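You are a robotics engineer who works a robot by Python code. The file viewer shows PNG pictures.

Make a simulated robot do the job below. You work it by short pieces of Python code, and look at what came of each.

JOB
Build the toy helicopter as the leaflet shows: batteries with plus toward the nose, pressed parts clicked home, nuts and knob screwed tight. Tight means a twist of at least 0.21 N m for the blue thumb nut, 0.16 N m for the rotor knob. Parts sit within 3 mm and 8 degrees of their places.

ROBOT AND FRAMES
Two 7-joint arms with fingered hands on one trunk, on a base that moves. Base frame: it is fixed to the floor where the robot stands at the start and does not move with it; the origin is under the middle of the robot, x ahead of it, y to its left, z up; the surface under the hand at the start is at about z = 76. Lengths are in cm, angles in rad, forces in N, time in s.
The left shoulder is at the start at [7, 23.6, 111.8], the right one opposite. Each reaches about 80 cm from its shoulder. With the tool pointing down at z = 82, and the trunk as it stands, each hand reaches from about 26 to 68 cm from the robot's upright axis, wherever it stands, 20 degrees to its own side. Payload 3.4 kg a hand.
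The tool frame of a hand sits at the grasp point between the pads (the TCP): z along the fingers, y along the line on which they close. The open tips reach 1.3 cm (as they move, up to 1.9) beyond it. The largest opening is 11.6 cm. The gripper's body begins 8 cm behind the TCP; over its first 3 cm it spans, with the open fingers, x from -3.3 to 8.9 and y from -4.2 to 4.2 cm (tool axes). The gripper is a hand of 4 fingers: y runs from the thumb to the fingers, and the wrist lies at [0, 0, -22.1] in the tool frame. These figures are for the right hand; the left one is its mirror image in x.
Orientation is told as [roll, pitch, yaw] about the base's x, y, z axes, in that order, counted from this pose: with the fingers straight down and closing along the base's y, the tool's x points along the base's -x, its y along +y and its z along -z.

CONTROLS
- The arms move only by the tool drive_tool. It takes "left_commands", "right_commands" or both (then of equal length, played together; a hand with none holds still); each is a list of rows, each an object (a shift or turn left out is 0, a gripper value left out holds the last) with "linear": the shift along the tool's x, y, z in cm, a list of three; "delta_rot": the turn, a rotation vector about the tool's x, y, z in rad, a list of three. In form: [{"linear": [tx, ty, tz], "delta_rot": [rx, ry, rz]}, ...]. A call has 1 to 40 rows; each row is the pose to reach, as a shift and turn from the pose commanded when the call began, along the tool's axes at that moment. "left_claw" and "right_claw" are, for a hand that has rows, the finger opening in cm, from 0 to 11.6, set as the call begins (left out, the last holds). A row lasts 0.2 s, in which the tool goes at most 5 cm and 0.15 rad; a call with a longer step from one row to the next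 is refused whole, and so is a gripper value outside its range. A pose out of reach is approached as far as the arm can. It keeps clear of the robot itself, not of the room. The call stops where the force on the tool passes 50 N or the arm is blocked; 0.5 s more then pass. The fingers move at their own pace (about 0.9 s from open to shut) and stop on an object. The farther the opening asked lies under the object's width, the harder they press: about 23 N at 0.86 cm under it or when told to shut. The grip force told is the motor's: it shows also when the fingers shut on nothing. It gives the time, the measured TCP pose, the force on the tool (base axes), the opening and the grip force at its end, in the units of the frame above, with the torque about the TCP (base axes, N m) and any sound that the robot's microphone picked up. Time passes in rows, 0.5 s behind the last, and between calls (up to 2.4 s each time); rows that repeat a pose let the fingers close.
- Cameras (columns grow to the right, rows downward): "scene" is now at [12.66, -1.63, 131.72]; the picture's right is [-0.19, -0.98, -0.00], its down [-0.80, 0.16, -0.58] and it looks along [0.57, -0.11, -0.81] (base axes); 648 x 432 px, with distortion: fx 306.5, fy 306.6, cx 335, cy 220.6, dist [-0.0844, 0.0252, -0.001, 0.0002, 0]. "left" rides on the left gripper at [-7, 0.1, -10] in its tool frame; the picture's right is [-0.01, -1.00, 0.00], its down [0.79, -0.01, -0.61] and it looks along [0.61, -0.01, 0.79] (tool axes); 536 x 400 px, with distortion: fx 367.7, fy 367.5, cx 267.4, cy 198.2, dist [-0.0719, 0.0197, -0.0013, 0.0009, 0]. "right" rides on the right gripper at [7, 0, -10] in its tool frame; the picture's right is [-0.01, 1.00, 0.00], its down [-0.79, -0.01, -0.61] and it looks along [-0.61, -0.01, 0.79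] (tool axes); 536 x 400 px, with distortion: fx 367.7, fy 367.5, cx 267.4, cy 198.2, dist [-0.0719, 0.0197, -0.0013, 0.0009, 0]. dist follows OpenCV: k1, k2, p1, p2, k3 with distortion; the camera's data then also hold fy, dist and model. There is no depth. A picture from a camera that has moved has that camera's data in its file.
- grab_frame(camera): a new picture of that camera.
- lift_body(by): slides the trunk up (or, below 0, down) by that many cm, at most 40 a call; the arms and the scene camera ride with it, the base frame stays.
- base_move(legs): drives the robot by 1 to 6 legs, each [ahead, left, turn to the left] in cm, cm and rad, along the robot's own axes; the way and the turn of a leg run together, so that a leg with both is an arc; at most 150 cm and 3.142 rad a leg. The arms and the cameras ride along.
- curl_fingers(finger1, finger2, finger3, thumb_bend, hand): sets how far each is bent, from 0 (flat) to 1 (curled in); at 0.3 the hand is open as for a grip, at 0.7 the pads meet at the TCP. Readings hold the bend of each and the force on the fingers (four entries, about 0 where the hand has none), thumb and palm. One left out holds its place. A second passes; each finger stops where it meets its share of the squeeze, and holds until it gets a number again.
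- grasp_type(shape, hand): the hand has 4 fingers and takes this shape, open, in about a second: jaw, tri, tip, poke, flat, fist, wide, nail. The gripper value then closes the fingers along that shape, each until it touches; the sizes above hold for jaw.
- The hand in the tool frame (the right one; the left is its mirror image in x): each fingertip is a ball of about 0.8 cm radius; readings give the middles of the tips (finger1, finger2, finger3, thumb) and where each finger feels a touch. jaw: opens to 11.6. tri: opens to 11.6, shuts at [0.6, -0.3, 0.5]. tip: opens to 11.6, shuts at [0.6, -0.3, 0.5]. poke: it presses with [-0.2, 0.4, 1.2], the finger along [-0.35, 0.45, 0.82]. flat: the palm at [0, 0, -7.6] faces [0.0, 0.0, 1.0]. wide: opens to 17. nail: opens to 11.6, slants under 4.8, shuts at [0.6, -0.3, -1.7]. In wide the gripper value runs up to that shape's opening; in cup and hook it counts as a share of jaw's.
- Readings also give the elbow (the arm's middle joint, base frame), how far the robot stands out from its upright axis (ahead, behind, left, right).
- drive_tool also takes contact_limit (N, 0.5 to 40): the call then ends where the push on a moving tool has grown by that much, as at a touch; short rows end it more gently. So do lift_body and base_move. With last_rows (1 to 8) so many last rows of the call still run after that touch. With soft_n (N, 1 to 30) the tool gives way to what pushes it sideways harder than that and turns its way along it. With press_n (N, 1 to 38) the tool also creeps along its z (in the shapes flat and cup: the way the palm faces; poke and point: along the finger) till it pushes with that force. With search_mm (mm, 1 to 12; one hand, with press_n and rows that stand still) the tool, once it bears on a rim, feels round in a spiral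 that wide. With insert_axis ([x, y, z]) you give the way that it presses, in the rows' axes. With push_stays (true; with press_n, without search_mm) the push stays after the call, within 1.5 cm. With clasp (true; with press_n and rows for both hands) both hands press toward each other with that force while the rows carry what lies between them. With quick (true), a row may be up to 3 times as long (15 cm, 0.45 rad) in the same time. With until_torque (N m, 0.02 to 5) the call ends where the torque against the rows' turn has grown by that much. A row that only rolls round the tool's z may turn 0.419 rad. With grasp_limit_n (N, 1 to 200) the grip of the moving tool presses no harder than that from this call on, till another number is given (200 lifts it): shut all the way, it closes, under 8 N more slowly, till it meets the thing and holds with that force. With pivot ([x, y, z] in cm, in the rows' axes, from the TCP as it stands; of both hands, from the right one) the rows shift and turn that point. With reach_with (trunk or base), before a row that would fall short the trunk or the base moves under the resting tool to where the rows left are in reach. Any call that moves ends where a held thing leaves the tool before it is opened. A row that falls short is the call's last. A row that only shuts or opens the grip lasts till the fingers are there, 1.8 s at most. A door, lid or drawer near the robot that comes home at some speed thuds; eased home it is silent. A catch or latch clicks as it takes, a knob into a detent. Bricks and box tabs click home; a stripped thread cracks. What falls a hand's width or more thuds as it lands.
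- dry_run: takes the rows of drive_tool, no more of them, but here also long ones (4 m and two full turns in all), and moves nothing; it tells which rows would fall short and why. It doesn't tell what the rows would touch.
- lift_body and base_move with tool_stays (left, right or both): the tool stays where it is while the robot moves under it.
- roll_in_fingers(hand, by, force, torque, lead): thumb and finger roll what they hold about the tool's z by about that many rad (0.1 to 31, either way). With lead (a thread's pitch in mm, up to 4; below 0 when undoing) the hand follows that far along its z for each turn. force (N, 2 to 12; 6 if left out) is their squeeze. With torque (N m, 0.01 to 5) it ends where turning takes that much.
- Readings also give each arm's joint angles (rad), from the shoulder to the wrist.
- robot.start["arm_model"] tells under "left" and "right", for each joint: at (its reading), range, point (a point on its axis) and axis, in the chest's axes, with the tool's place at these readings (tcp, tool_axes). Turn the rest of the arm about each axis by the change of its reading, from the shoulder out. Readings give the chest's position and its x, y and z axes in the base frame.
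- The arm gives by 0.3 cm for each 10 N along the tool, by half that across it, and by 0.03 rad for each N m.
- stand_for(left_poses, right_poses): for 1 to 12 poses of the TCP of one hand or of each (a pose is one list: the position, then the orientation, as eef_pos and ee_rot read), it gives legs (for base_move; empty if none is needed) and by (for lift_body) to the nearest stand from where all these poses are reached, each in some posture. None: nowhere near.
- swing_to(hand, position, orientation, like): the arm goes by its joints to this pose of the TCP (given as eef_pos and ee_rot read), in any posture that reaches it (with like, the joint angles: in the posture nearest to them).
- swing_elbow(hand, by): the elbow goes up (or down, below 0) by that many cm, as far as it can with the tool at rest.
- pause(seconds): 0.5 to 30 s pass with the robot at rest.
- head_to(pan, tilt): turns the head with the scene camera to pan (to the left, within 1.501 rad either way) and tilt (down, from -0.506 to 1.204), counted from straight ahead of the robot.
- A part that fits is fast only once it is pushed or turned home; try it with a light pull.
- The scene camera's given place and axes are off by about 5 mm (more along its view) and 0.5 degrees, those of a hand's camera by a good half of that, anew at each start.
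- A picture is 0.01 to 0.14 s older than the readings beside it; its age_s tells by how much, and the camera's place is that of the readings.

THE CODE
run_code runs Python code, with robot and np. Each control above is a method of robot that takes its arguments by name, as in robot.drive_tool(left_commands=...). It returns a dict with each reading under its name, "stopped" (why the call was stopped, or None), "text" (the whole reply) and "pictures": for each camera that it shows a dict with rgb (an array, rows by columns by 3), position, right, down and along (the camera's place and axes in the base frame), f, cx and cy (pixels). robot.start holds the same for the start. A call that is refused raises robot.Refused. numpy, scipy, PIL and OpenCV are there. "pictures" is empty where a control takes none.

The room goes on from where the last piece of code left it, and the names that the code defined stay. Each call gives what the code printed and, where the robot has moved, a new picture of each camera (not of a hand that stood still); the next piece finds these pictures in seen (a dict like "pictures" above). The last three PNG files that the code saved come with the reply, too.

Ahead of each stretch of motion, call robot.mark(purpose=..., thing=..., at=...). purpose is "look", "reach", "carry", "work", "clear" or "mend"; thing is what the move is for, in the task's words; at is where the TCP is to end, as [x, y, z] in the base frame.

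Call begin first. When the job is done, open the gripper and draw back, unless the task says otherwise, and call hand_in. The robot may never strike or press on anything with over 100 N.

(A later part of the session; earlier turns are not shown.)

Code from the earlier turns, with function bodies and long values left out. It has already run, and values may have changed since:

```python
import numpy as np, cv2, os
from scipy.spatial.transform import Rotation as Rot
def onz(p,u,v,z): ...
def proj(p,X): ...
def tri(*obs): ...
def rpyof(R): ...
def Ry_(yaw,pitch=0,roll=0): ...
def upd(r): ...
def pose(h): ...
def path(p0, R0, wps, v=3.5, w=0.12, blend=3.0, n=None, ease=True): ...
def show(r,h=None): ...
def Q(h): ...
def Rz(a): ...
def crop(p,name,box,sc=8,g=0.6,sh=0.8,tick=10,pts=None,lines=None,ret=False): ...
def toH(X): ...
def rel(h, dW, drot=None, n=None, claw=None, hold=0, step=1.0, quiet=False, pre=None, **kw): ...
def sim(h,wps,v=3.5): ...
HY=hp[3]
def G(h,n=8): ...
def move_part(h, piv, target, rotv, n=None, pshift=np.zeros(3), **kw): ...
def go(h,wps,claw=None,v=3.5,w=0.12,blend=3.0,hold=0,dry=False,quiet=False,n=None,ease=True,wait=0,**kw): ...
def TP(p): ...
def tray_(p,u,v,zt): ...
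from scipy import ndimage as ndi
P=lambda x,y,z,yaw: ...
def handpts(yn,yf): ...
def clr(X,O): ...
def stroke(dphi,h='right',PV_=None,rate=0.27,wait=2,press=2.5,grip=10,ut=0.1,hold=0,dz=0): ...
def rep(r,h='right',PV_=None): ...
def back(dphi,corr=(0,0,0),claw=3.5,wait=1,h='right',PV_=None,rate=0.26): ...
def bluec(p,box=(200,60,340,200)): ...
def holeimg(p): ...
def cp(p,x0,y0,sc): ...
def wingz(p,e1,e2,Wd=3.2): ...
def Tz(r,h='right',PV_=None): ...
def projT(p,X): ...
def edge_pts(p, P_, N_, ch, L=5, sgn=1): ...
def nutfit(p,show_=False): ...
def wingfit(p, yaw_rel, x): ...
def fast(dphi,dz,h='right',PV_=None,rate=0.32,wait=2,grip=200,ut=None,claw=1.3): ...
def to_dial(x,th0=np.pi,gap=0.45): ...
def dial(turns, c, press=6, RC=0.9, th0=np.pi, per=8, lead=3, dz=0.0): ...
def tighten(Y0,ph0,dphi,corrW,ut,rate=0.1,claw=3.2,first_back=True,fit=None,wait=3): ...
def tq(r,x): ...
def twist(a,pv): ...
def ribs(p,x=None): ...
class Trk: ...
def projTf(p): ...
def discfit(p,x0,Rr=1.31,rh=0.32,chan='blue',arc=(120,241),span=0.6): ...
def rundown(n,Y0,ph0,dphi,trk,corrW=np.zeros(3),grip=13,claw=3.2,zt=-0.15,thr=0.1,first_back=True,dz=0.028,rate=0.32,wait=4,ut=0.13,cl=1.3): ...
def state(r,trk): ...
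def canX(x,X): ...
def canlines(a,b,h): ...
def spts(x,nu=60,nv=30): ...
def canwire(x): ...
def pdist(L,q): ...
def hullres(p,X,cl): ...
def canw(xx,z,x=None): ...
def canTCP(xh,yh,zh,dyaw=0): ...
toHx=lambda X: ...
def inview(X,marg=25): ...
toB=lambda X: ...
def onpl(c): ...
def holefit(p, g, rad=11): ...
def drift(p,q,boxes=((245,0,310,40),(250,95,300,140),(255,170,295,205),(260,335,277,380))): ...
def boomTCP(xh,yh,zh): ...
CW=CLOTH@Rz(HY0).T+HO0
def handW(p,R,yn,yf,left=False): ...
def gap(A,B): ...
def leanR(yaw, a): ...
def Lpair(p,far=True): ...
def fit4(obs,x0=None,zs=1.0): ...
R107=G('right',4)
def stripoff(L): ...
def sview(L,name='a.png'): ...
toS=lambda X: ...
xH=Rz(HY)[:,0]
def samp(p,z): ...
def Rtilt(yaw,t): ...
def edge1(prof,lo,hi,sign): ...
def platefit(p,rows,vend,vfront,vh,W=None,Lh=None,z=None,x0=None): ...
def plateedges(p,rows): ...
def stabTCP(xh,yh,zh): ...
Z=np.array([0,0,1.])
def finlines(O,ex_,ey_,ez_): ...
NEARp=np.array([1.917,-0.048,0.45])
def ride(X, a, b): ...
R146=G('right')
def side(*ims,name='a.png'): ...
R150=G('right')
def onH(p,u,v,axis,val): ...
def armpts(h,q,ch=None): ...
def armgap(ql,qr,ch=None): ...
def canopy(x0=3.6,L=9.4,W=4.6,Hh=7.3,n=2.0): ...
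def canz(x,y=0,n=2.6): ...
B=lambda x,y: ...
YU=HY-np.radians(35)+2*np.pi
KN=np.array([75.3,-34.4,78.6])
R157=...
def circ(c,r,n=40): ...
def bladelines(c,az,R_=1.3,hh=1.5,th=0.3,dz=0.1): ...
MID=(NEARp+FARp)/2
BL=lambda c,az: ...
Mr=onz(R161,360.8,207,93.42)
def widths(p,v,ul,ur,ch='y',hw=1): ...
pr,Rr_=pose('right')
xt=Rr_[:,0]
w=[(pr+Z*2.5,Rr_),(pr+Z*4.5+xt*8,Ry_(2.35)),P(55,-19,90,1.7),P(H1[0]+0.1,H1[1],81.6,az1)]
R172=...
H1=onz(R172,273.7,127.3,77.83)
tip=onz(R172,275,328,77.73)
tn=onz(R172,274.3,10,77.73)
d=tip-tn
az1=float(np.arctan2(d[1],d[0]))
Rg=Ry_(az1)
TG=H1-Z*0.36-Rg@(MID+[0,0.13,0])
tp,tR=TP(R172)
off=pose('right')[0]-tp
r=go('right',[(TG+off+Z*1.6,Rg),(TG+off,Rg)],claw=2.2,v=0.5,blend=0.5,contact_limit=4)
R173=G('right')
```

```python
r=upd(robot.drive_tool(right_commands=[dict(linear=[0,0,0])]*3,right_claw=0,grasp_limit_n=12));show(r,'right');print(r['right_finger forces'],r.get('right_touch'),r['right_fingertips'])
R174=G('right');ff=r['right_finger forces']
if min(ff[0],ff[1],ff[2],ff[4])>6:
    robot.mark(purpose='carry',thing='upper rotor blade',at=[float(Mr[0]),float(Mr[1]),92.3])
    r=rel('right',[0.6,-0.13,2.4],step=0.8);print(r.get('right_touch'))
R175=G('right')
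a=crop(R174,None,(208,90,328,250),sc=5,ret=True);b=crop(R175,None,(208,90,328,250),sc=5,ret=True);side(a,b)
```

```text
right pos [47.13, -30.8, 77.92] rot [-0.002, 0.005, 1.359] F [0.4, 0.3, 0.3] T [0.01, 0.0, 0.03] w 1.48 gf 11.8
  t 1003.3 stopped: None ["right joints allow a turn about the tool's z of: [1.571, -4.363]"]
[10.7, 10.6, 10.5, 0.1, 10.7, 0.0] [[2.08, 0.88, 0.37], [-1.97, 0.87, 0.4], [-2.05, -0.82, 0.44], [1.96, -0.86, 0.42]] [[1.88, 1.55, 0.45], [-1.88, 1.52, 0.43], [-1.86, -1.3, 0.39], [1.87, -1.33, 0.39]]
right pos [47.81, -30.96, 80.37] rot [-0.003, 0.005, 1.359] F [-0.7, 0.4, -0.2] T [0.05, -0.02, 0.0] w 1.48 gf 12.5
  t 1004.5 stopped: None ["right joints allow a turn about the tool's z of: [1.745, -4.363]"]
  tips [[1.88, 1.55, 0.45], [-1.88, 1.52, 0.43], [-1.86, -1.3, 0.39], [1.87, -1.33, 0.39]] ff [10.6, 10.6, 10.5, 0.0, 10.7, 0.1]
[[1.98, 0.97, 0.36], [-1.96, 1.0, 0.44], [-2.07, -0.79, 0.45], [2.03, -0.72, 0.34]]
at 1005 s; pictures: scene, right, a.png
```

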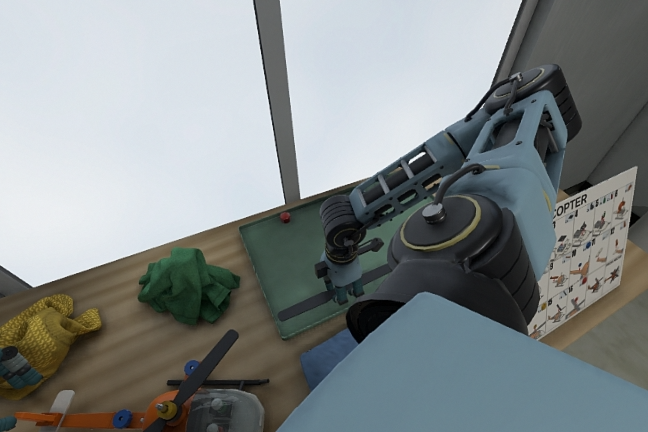

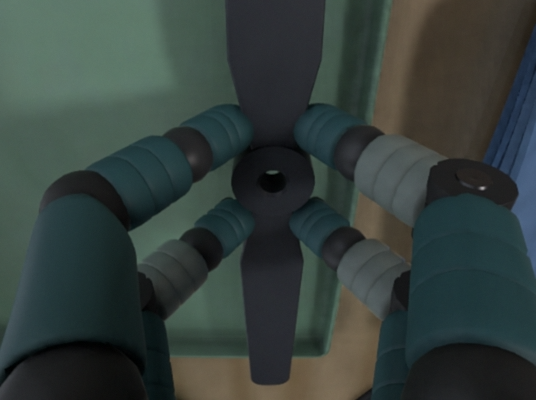

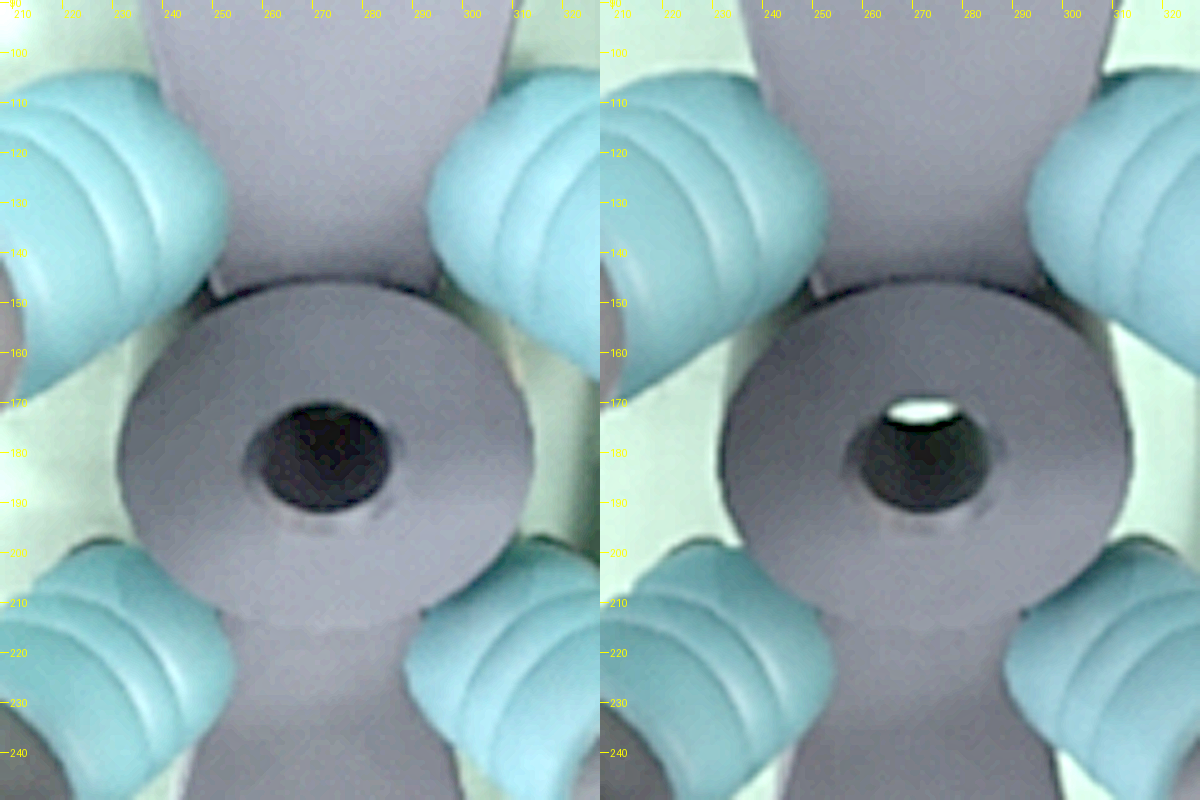

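```python
RU=Ry_(YU);hv=Mr-RU@np.array([-3.4,-3.7,3.2]);print(hv)
w=[P(55,-28,90,1.7),P(56,-18,96.8,2.45),P(52,-5,97,3.2),(hv,RU)]
d=go('right',w,v=2.6,w=0.1,blend=8,dry=True)
if d['text'].startswith('every row'):
    r=go('right',w,v=2.6,w=0.1,blend=8);print(r['right_finger forces'],r['right_elbow'],Q('right'))
    R176=G('right');L176=G('left')
    crop(R176,'a.png',(128,110,328,270),sc=5,pts=[Mr]);crop(L176,'b.png',(200,190,370,330),sc=6,pts=[Mr])
```

```text
[48.65   2.577 96.62 ]
25 every row is in reach
right fingertips at the last pose, as now bent (base frame): [[50.9, 1.8, 96.3], [47.3, 0.6, 96.2], [46.4, 3.3, 96.2], [50.0, 4.4, 96.3]]
right pos [48.42, 2.72, 96.91] rot [-0.004, 0.008, -2.836] F [0.5, 0.3, -0.2] T [0.03, -0.02, -0.02] w 1.4 gf 11.7
  t 1010.9 stopped: None ["right joints allow a turn about the tool's z of: [3.142, -2.967]"]
[11.1, 10.9, 11.2, 0.0, 10.9, 0.0] [53.12, -27.24, 114.57] [ 1.346  0.546 -1.368  2.058 -1.712  1.731 -0.037]
at 1011 s; pictures: scene, right, a.png, b.png
```

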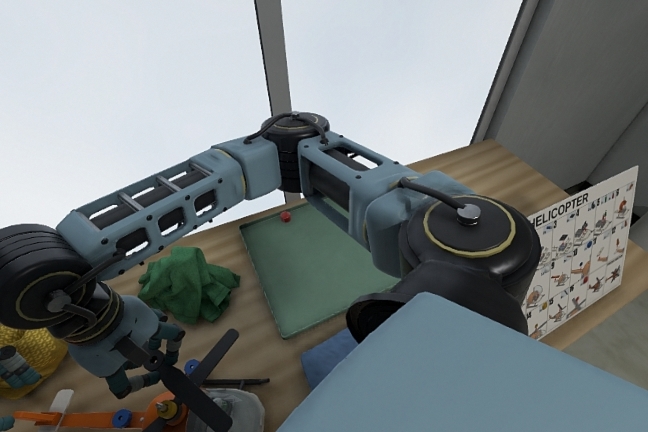

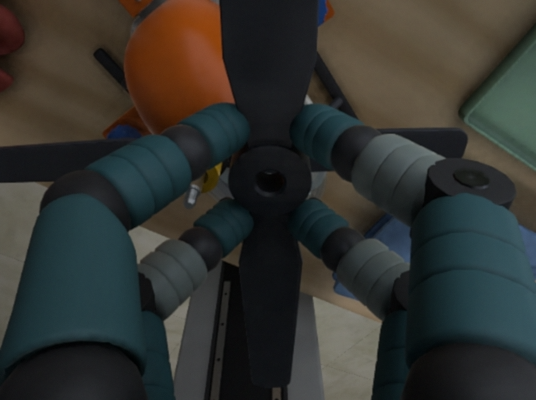

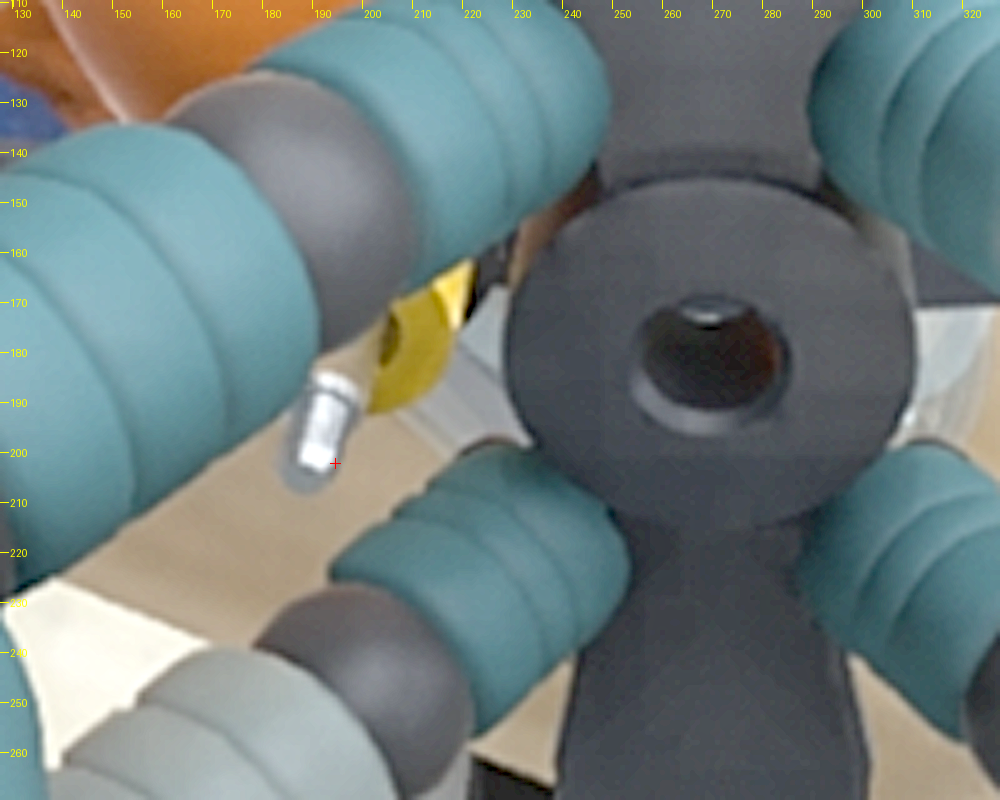

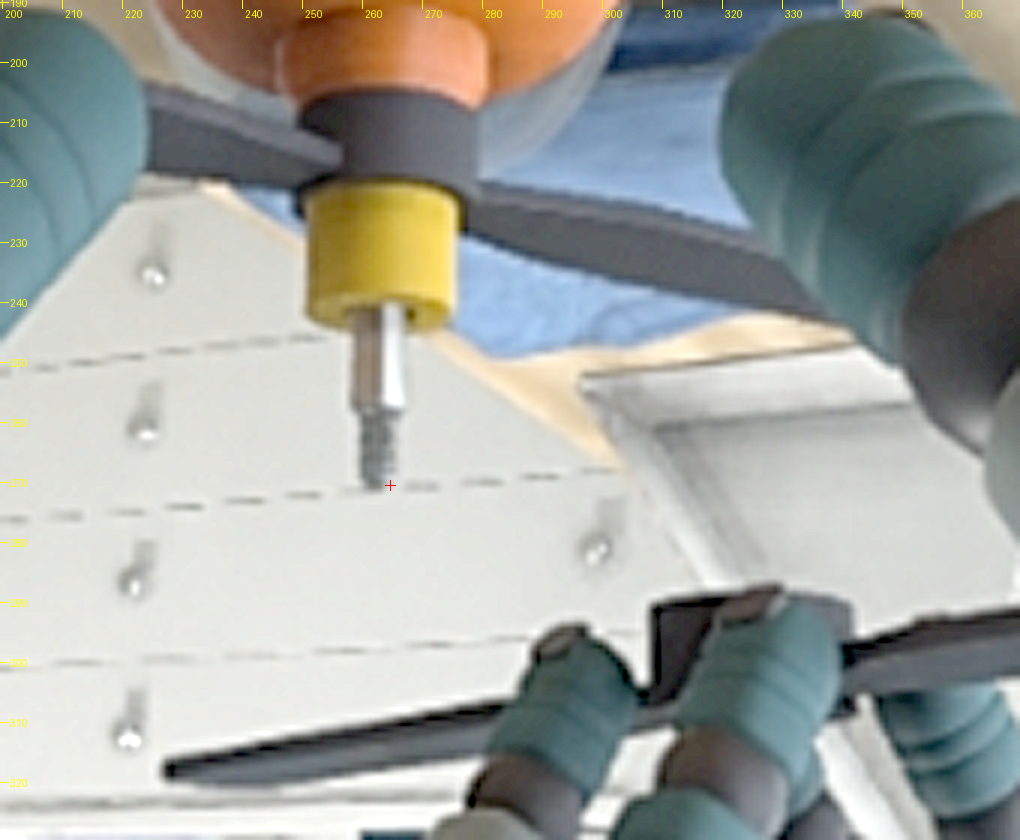

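```python
M3=onz(R176,189.0,203.3,93.42);print('mast',M3,M3-Mr,tri((R176,189.0,203.3),(L176,262.6,270.3)))
tp,tR=TP(R176)
HUB_T=tray_(R176,269.6,182,0.1);print('hub top in tool',HUB_T, np.linalg.norm(tray_(R176,228.4,181,0.1)-tray_(R176,311,181,0.1)))
HB_T=HUB_T+[0,0,1.37];hb=tp+tR@HB_T;print('hub bottom',hb,'left sees at',proj(L176,hb))
dR=(M3-hb)@Rz(HY);dL=onH(L176,262.6,270.3,0,toH(M3)[0])-onH(L176,324.9,290.5,0,toH(hb)[0]);print(dR,dL)
dH=np.array([dR[0],0.5*(dR[1]+dL[1]),0.5*(dR[2]+dL[2])+0.5]);dr=Rot.from_matrix(RU@tR.T).as_rotvec();print(dH,dr)
o_=pose('right')[0]-tp
r=move_part('right',hb+o_,hb+o_+Rz(HY)@dH,dr,n=5)
R177=G('right');L177=G('left');tp,tR=TP(R177);hb=tp+tR@HB_T;print((hb-M3)@Rz(HY),rpyof(tR))
crop(L177,'a.png',(215,230,315,320),sc=10,pts=[hb,M3]);crop(R177,'b.png',(168,40,368,260),sc=4,pts=[M3,M3-Z*2.6])
```

```text
mast [44.149  5.303 93.42 ] [-0.132  0.243  0.   ] (array([44.214,  5.291, 93.459]), [0.03, 0.03])
hub top in tool [ 0.064 -0.074  0.1  ] 2.7689562226772995
hub bottom [48.48   2.765 95.278] left sees at [323.336 291.753]
[ 0.597 -4.984 -1.858] [ 0.597 -5.035 -1.742]
[ 0.597 -5.01  -1.3  ] [-0.003  0.007  0.003]
right pos [44.19, 5.19, 95.36] rot [-0.001, -0.007, -2.827] F [-0.5, 0.7, -0.5] T [0.02, -0.03, -0.01] w 1.4 gf 11.8
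  t 1012.3 stopped: None ["right joints allow a turn about the tool's z of: [2.967, -2.967]"]
[ 0.111 -0.015  0.479] [-0.002 -0.007 -2.827]
at 1012 s; pictures: scene, right, a.png, b.png
```

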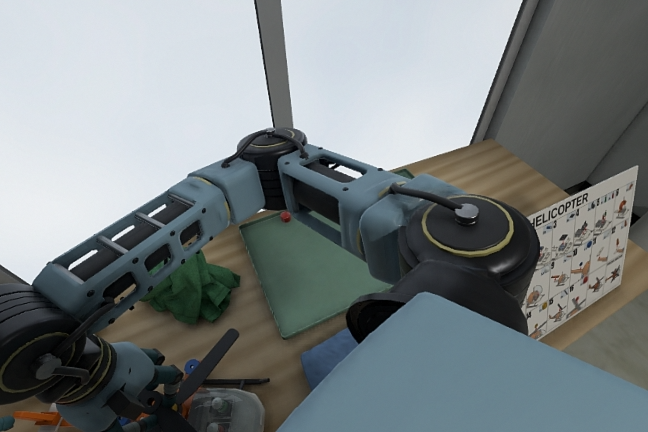

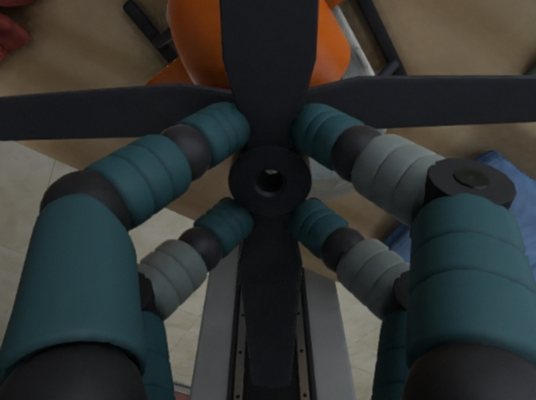

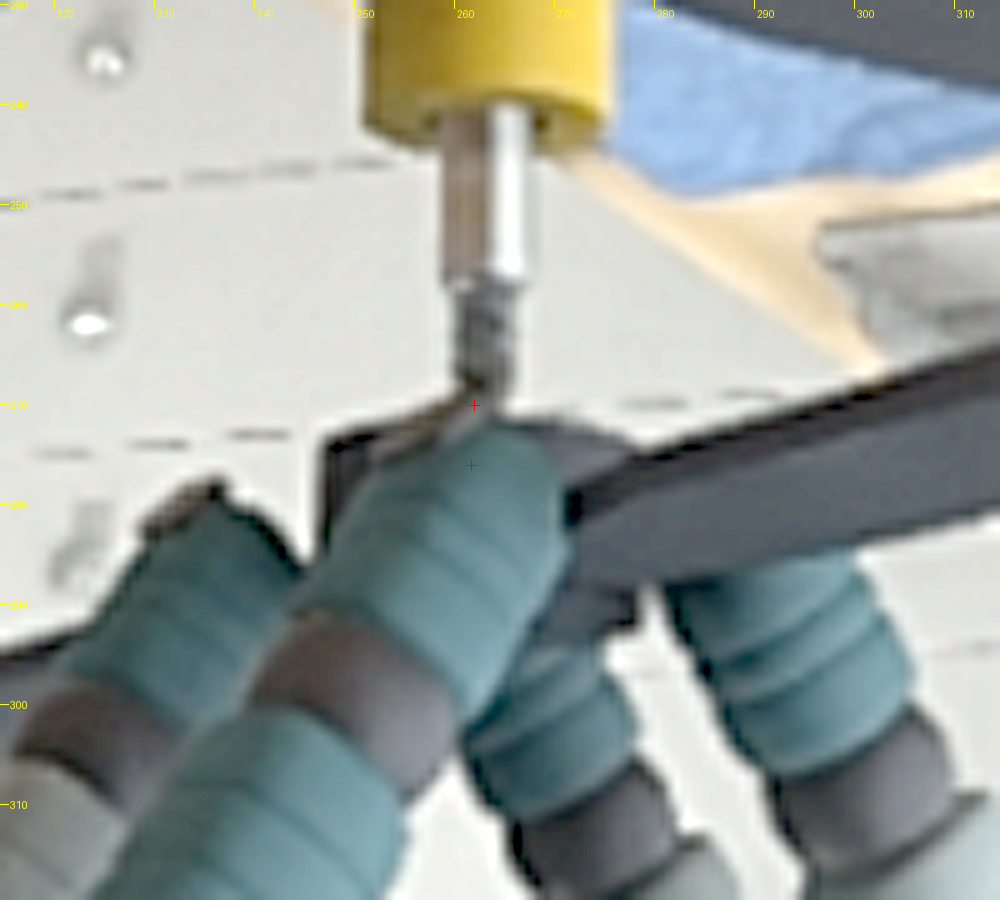

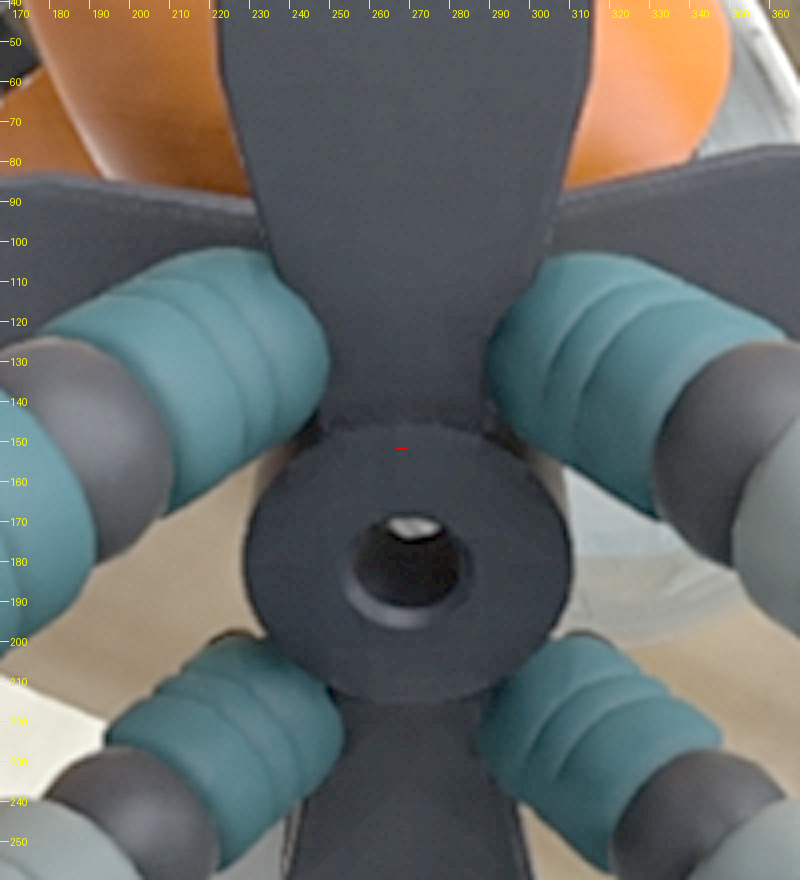

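```python
r=rel('right',-xH*0.07+[0,0,-3.08],n=10,pre=-xH*0.07,contact_limit=4)
R178=G('right');L178=G('left');tp,tR=TP(R178);hb=tp+tR@HB_T;print(toH(hb))
a=crop(L178,None,(215,200,315,300),sc=7,ret=True);b=crop(R178,None,(221,130,321,230),sc=7,ret=True);side(a,b)
ims=[]
for nm in ['R157','R146','R150','R107','R108']:
    p=globals()[nm];u,v=proj(p,KN-Z);print(nm,u,v,np.linalg.norm(p['position']-KN))
    if 0<u<536 and 0<v<400:ims.append(crop(p,None,(u-35,v-40,u+35,v+40),sc=5,ret=True,lines=[circ(KN,1.35),circ(KN-Z*2.1,1.35)]))
side(*ims,name='b.png')
```

```text
right pos [44.25, 5.2, 92.35] rot [-0.002, -0.007, -2.827] F [-2.2, -1.7, 2.5] T [0.02, 0.02, 0.0] w 1.29 gf 11.7
  t 1015.3 stopped: stopped in row 11 (right hand): the force on the tool changed by as much as was asked; the commanded pose now lies on the row's line, as far along as the tool got ["right joints allow a turn about the tool's z of: [2.967, -2.967]", "stopped in row 11 (right hand): the force on the tool changed by as much as was asked; the commanded pose now lies on the row's line, as far along as the tool got"]
  tips [[1.99, 1.13, 0.32], [-1.86, 1.19, 0.3], [-1.9, -1.19, 0.37], [1.84, -1.32, 0.4]] ff [9.8, 9.6, 9.4, 0.0, 9.4, 0.0]
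[ 1.321 -0.185 11.485]
R157 199.75038777186802 366.2999137528426 33.23702268304736
R146 263.99872970958813 405.2433009945347 48.913523041899765
R150 180.60358134962473 122.31364209923755 23.280018089490543
R107 68.07237764699005 133.21600146629385 12.373736296184829
R108 69.11664303628649 136.65707930737133 12.55152481216234
at 1015 s; pictures: scene, right, a.png, b.png
```

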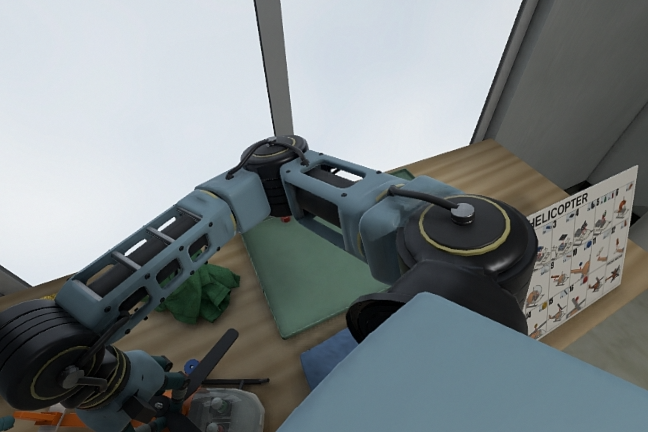

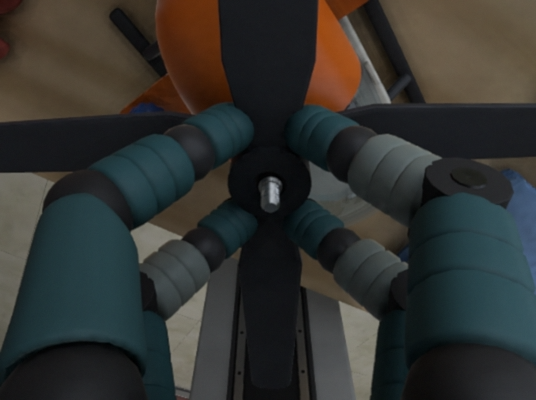

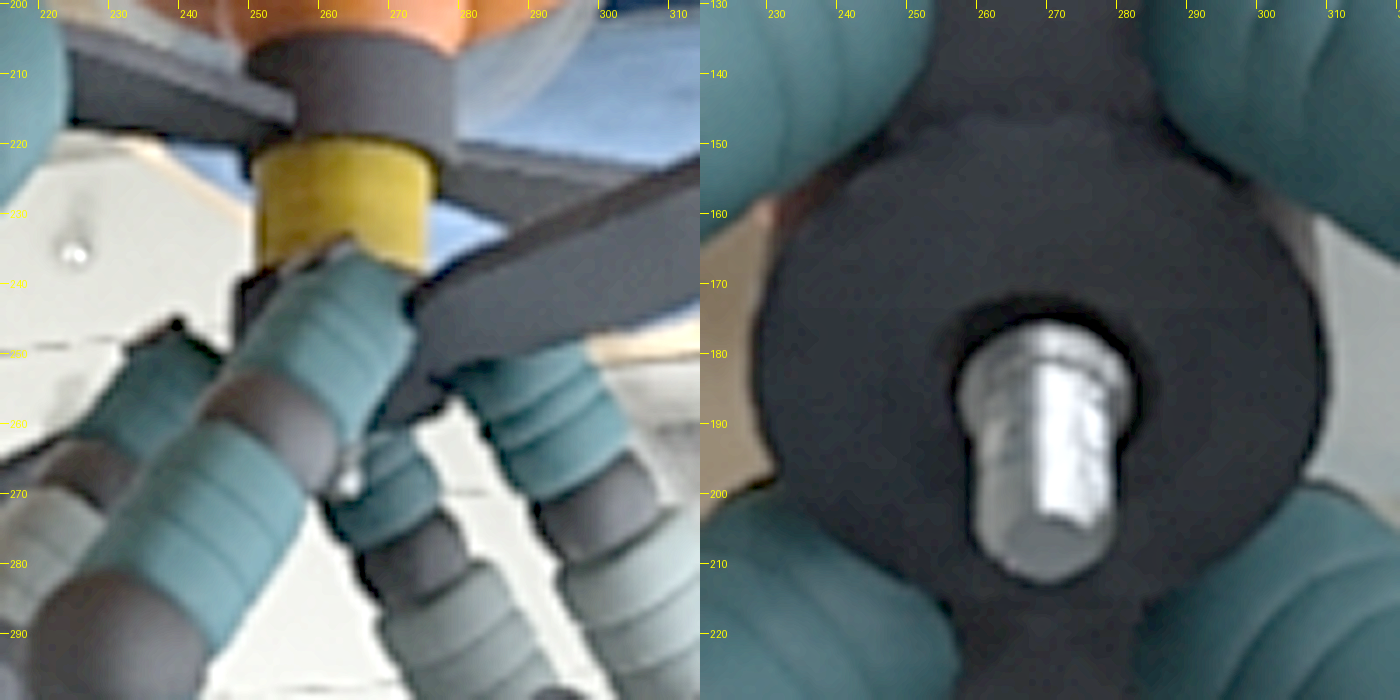

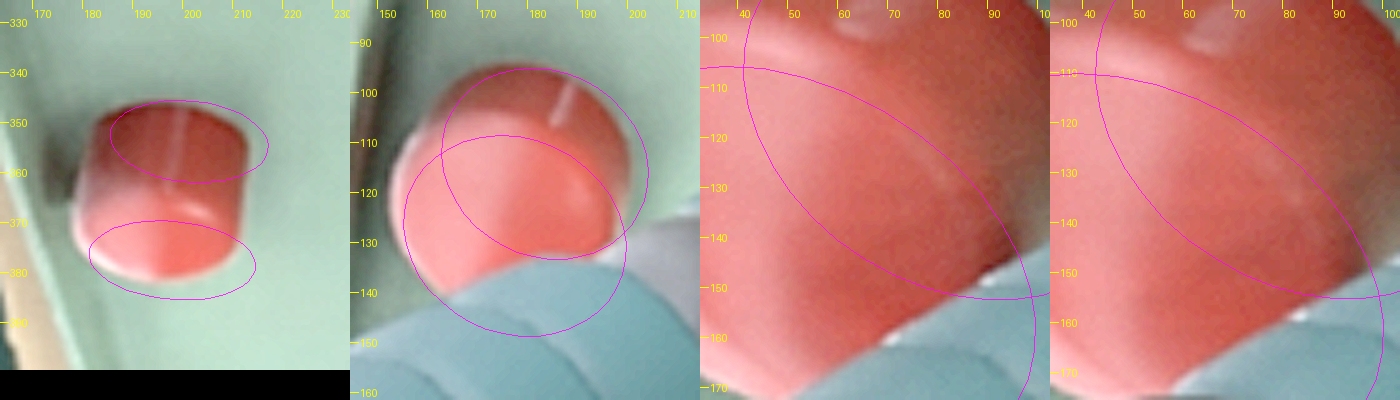

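```python
for z in (2,8):
    print(z,[onz(R146,u,v,z).round(1)[:2] for u,v in ((178,10),(190,200),(200,330))],[onz(R146,u,v,z).round(1)[:2] for u,v in ((139,10),(165,220),(186,380))])
print('R150',[onz(R150,u,v,8).round(1)[:2] for u,v in ((83,10),(62,200))])
print(tri((R157,195.2,371),(R150,175.2,122.5)))
print('wall',[onz(R150,u,v,77.65).round(2) for u,v in ((161,20),(146,80),(138,112))])
print(toH(TP(R178)[0]),TP(R107)[0],rpyof(TP(R107)[1]))
crop(R150,'a.png',(40,0,260,220),sc=4);crop(R107,'b.png',(0,0,300,300),sc=3)
```

```text
2 [array([ 89.6, -67.6]), array([103.9, -13. ]), array([122.5,  57.8])] [array([ 98.7, -69.5]), array([115. ,  -6.5]), array([143.8, 101. ])]
8 [array([ 88.2, -68.3]), array([101.6, -17.2]), array([119. ,  49.1])] [array([ 96.7, -70.1]), array([111.9, -11. ]), array([139. ,  89.6])]
R150 [array([110.3, -25.1]), array([126. ,  31.9])]
(array([ 75.55 , -34.596,  78.086]), [0.01, 0.01])
wall [array([ 76.32, -40.36,  77.65]), array([ 77.31, -36.93,  77.65]), array([ 77.93, -34.82,  77.65])]
[ 1.411 -0.15  12.955] [ 68.669 -33.372  77.858] [ 0.004 -0.002  1.708]
at 1015 s; pictures: a.png, b.png
```

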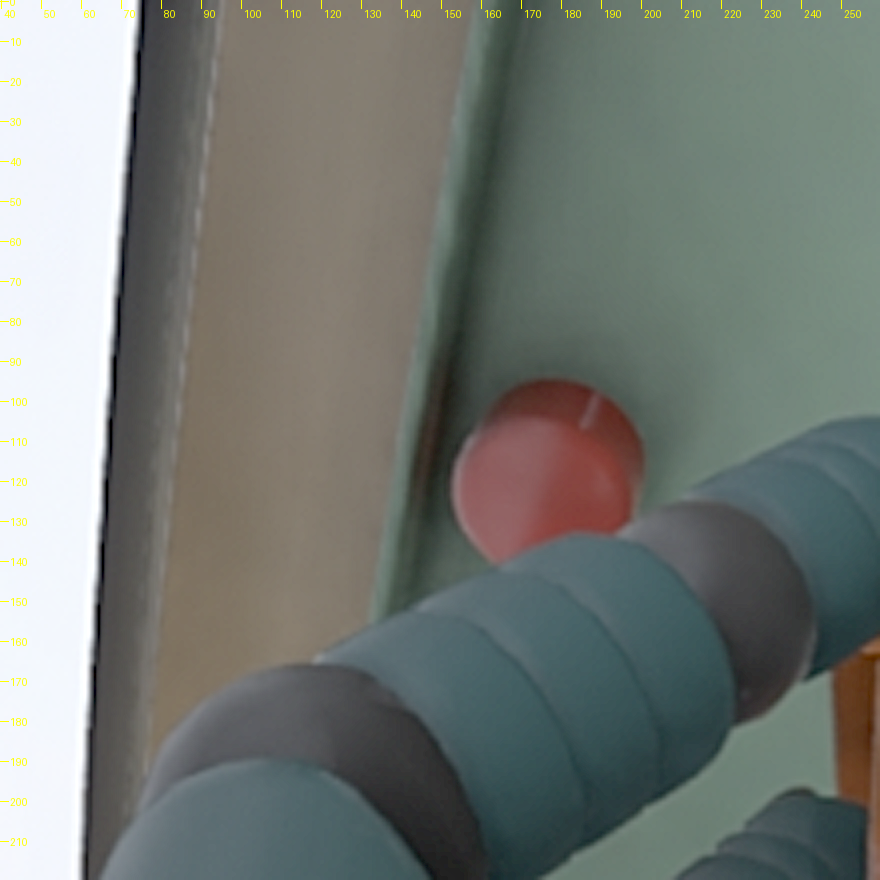

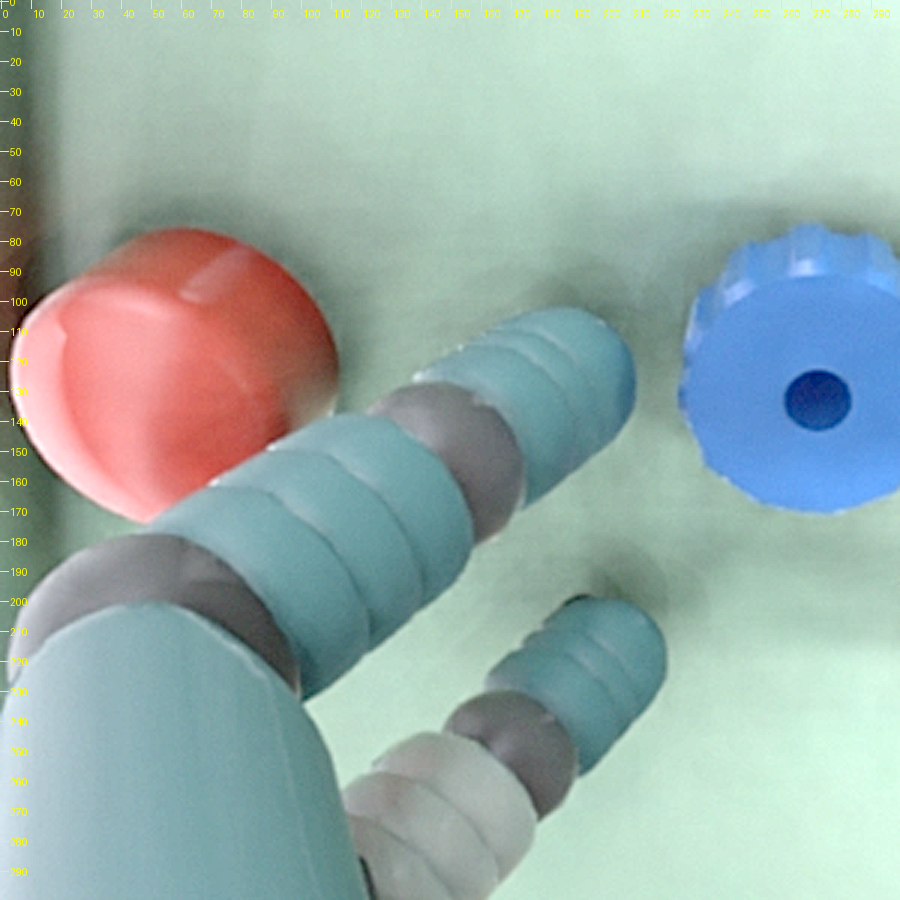

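```python
KN=np.array([75.55,-34.6,78.05]);yk=2.9;Rk=Ry_(yk);TG=KN-Z*0.55-Rk@NEARp;print(TG)
pr,Rr_=pose('right')
w=[(pr+Z*3.8,Rr_),P(53,-10,96,3.25),P(65,-26,89,3.0),(TG+Z*3.6,Rk)]
ps=path(pr,Rr_,w,3.6,0.12,3);print('cloth',min(clr(handW(a,b,2.6,2.6),CW) for a,b in ps))
d=go('right',w,v=3.6,blend=3,wait=3,dry=True)
if d['text'].startswith('every row'):
    robot.mark(purpose='reach',thing='red rotor knob',at=[float(a) for a in TG])
    r=go('right',w,v=3.6,blend=3,wait=3,claw=3.8);print(r['right_elbow'],Q('right'))
    R179=G('right');L179=G('left');S179=G('scene')
    crop(R179,'a.png',(198,20,338,160),sc=7,lines=[circ(KN,1.4),circ(KN-Z*1.55,1.4)]);crop(L179,'b.png',(160,170,380,300),sc=5)
```

```text
[ 73.677 -34.188  77.95 ]
cloth 15.753998865577628
21 every row is in reach
right fingertips at the last pose, as now bent (base frame): [[75.2, -35.9, 81.4], [71.5, -35.0, 81.4], [72.1, -32.6, 81.3], [75.8, -33.5, 81.3]]
right pos [73.62, -34.36, 81.74] rot [0.004, 0.004, 2.898] F [0.1, -1.1, 0.1] T [0.0, -0.01, -0.02] w 3.68 gf 0.1
  t 1021.4 stopped: None ["right joints allow a turn about the tool's z of: [3.84, -2.094]"]
[46.01, -43.28, 113.99] [ 1.077  1.185 -1.384  1.248 -1.667  1.25  -0.902]
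at 1021 s; pictures: scene, right, a.png, b.png
```

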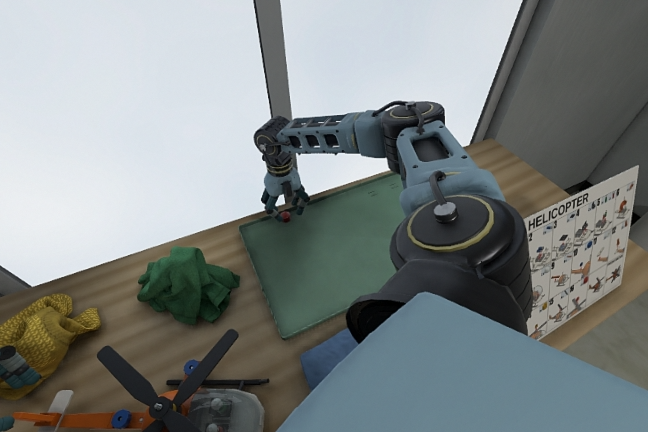

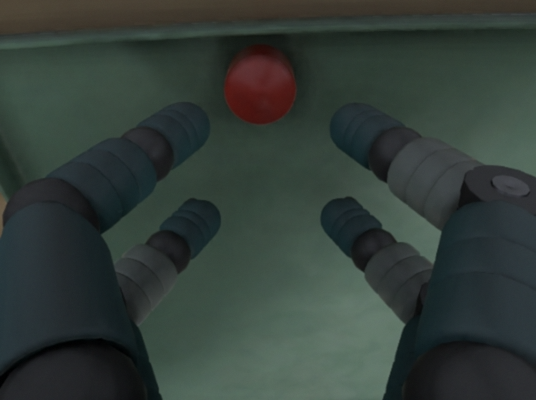

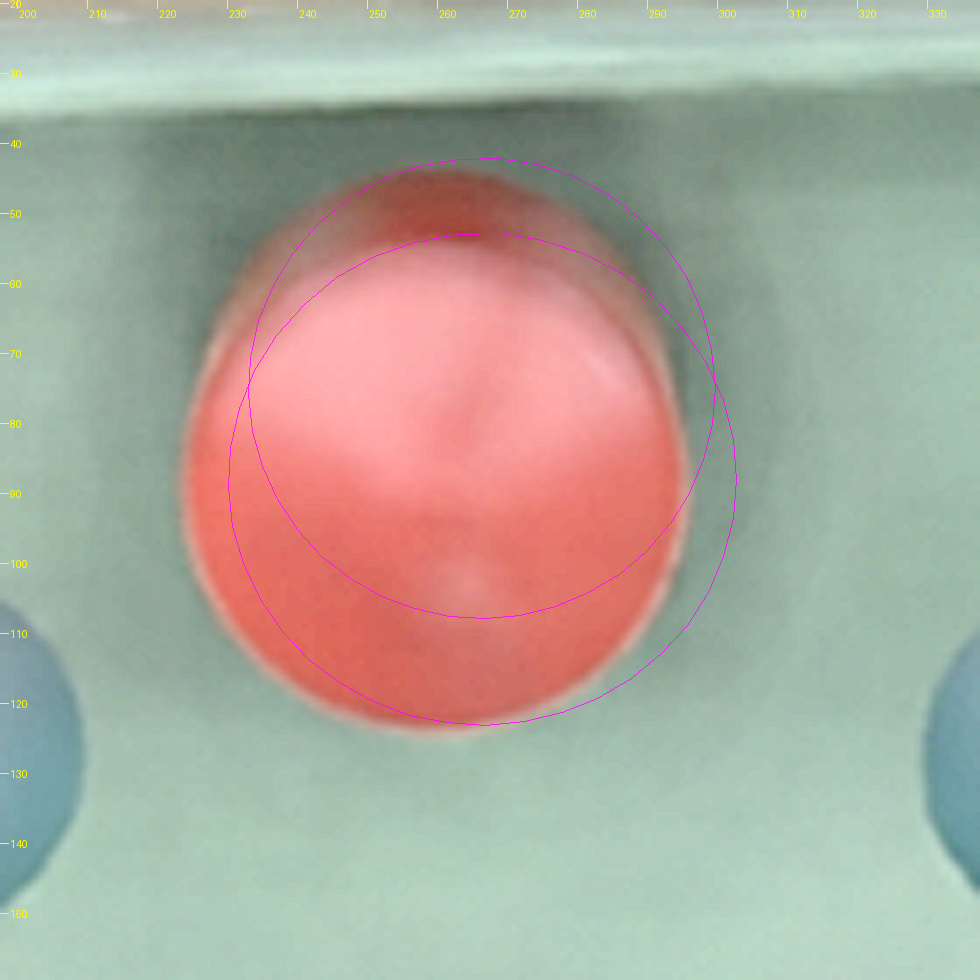

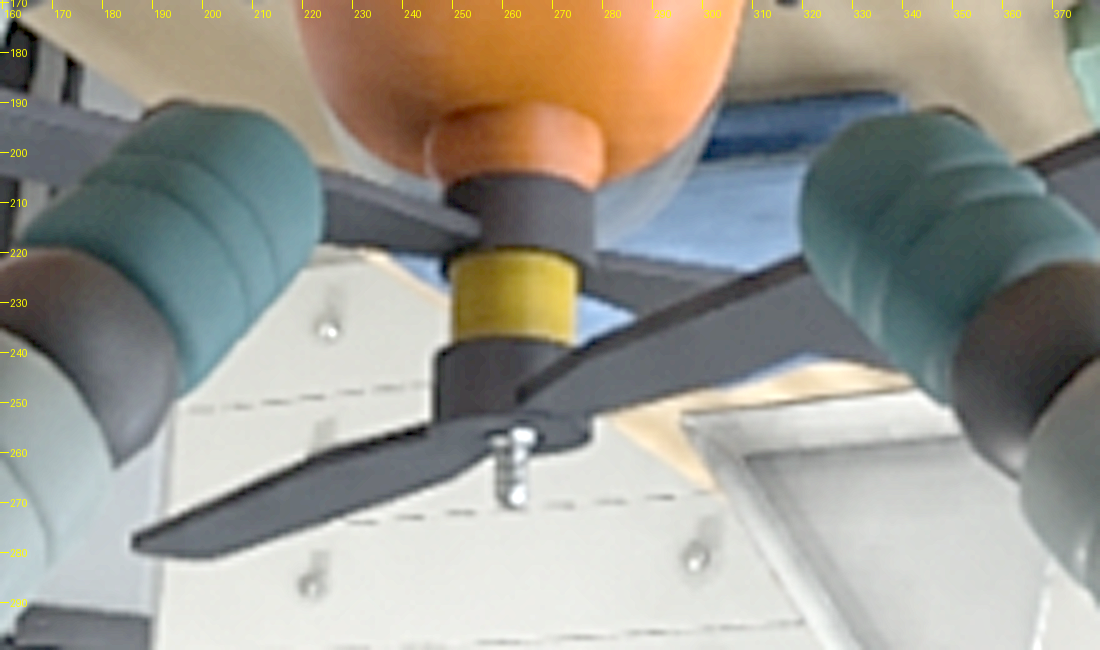

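```python
from scipy.optimize import least_squares
from scipy.spatial import ConvexHull
def rededge(p,c0,r0,n=72,span=14):
    im=p['rgb'].astype(np.float32);f=ndi.gaussian_filter((im[...,0]-im[...,1])/(im[...,0]+im[...,1]+10),0.6)
    t=np.linspace(0,2*np.pi,n,endpoint=False);out=[]
    for a,rr in zip(t,np.broadcast_to(r0,(n,))):
        rs=np.arange(rr-span,rr+span,0.1);v=ndi.map_coordinates(f,[c0[1]+rs*np.sin(a),c0[0]+rs*np.cos(a)],order=1)
        g=-np.gradient(ndi.gaussian_filter1d(v,6));i=np.argmax(g[10:-10])+10;w_=np.clip(g[i-10:i+11],0,None);out.append((w_*rs[i-10:i+11]).sum()/max(w_.sum(),1e-9))
    return t,np.array(out)
def hullr(uv,c0,t):
    E=ConvexHull(uv).equations;d=np.c_[np.cos(t),np.sin(t)];den=d@E[:,:2].T;num=-(E[:,:2]@c0+E[:,2])
    return np.where(den>1e-9,num/np.where(den>1e-9,den,1),1e9).min(1)
KR,KH=1.39,1.45
def kpts(x,R_=None,h=None):
    R_=R_ or KR;h=h or KH;t=np.linspace(0,2*np.pi,90,endpoint=False);C=np.c_[np.cos(t),np.sin(t),0*t]*R_
    return np.vstack([x+C,x+C+[0,0,h]])
def knobfit(p,x0,free=None,keep=None,verbose=False):
    pj=projTf(p);x=np.array(x0,float)
    for span in (14,4):
        uv=pj(kpts(x[:3]));c0=uv.mean(0);t=np.linspace(0,2*np.pi,72,endpoint=False);t,re=rededge(p,c0,hullr(uv,c0,t),span=span)
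        m=np.ones(72,bool) if keep is None else keep(t)
        if free is None:
            s=least_squares(lambda q:(hullr(pj(kpts(q)),c0,t)-re)[m],x,loss='soft_l1',f_scale=0.4);x=s.x;o=x
        else:
            s=least_squares(lambda q:(hullr(pj(kpts(np.r_[q[:2],free-q[3]],q[2],q[3])),c0,t)-re)[m],np.r_[x[:2],KR,KH],loss='soft_l1',f_scale=0.4);x=np.r_[s.x[:2],free-s.x[3]];o=s.x
    if verbose:print('res',np.abs(s.fun).mean().round(2))
    return o
tp,tR=TP(R179);x0=tR.T@(KN-tp);fl=(tR.T@(np.r_[KN[:2],76.48]-tp))[2]
print(x0,knobfit(R179,x0,free=fl,verbose=True));x=knobfit(R179,x0,verbose=True);print(x,tp+tR@x)
```

```text
res 0.13
[ 1.89  -0.161  3.708] [ 1.822 -0.433  1.404  1.463]
res 0.13
[ 1.875 -0.429  3.673] [ 75.601 -34.336  78.084]
at 1021 s; pictures: none, as the robot has not moved
```

```python
KR,KH=1.40,1.46
x=knobfit(R179,x0);KN=tp+tR@x;print(KN)
TG=KN-Rk@np.array([NEARp[0],NEARp[1],0.0]);off=pose('right')[0]-tp
r=go('right',[(TG+off,Rk)],v=1.2)
R180=G('right');tp,tR=TP(R180);x=knobfit(R180,[1.9,-0.05,0],verbose=True);print(x,tp+tR@x,tp-TG)
K2=tp+tR@x
crop(R180,'a.png',(188,50,348,200),sc=6,lines=[circ(K2,KR),circ(K2-Z*KH,KR)])
```

```text
[ 75.566 -34.325  77.986]
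right pos [73.73, -33.79, 77.87] rot [-0.003, -0.009, 2.898] F [-0.6, 0.2, 0.6] T [0.01, 0.0, -0.02] w 3.68 gf 0.1
  t 1023.2 stopped: None ["right joints allow a turn about the tool's z of: [3.84, -1.92]"]
res 0.37
[ 2.015  0.107 -0.135] [ 75.675 -34.274  78.102] [ 0.052  0.232 -0.002]
at 1023 s; pictures: scene, right, a.png
```

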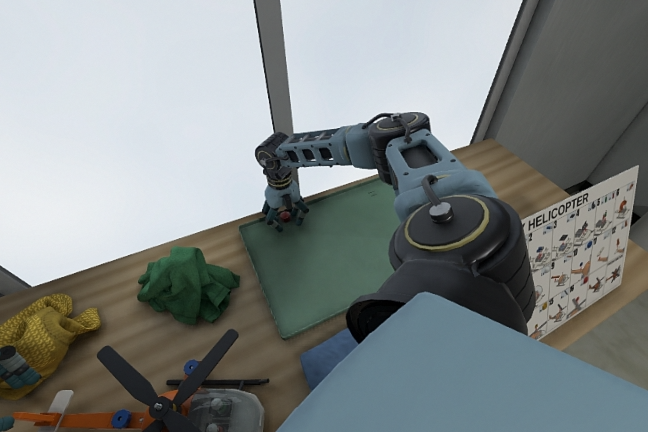

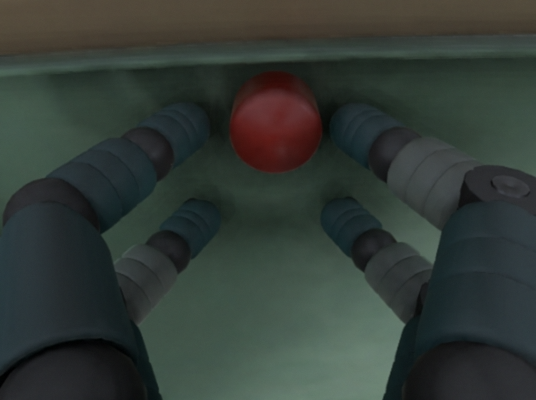

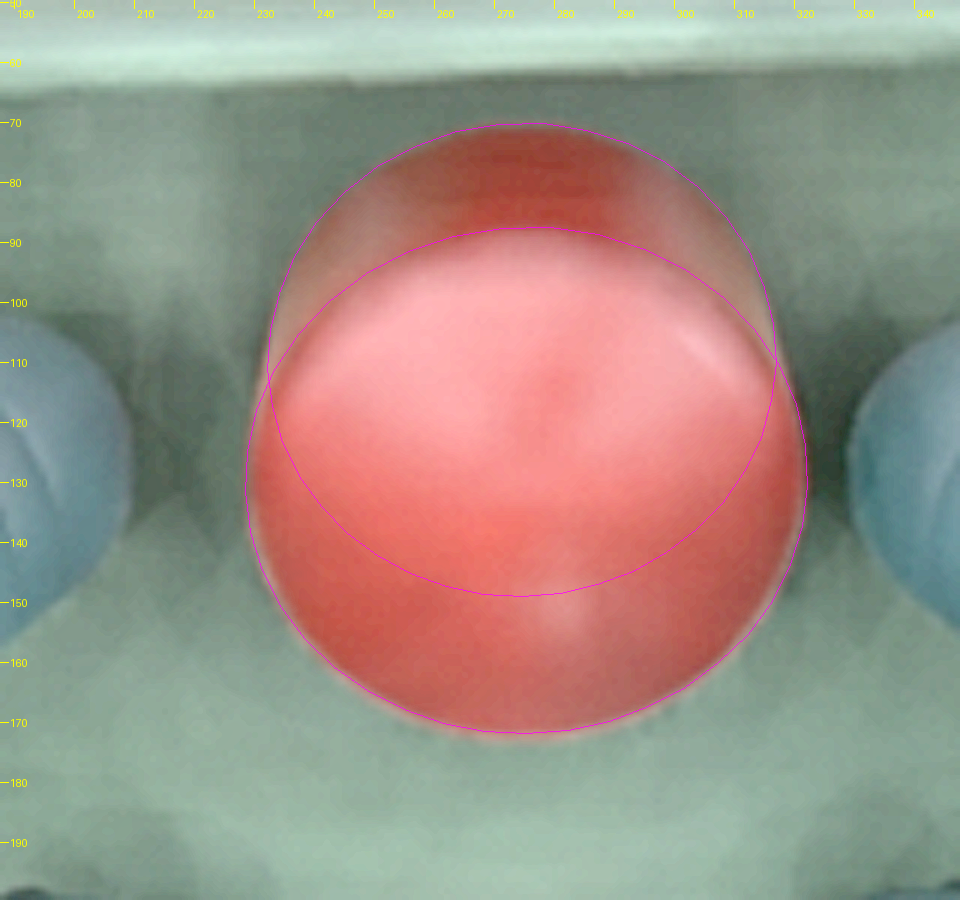

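```python
r=upd(robot.drive_tool(right_commands=[dict(linear=[0.04,0.14,0.0])]*7,right_claw=0,grasp_limit_n=10));show(r,'right');print(r['right_finger forces'],r.get('right_touch'))
R181=G('right');ff=r['right_finger forces']
if min(ff[0],ff[4])>5:
    robot.mark(purpose='carry',thing='red rotor knob',at=[float(M3[0]-1.8),float(M3[1]),94.7])
    r=rel('right',[0,0,2.4],step=0.8);print(r.get('right_touch'))
R182=G('right')
a=crop(R181,None,(210,55,330,185),sc=6,ret=True);b=crop(R182,None,(210,55,330,185),sc=6,ret=True);side(a,b)
```

```text
right pos [73.73, -34.04, 77.9] rot [-0.003, -0.009, 2.898] F [0.7, 0.5, -0.3] T [-0.03, -0.02, -0.01] w 2.13 gf 0.1
  t 1025.1 stopped: None ["right joints allow a turn about the tool's z of: [3.84, -1.92]"]
[0.0, 0.1, 0.1, 0.1, 0.0, 0.0] None
at 1025 s; pictures: scene, right, a.png
```

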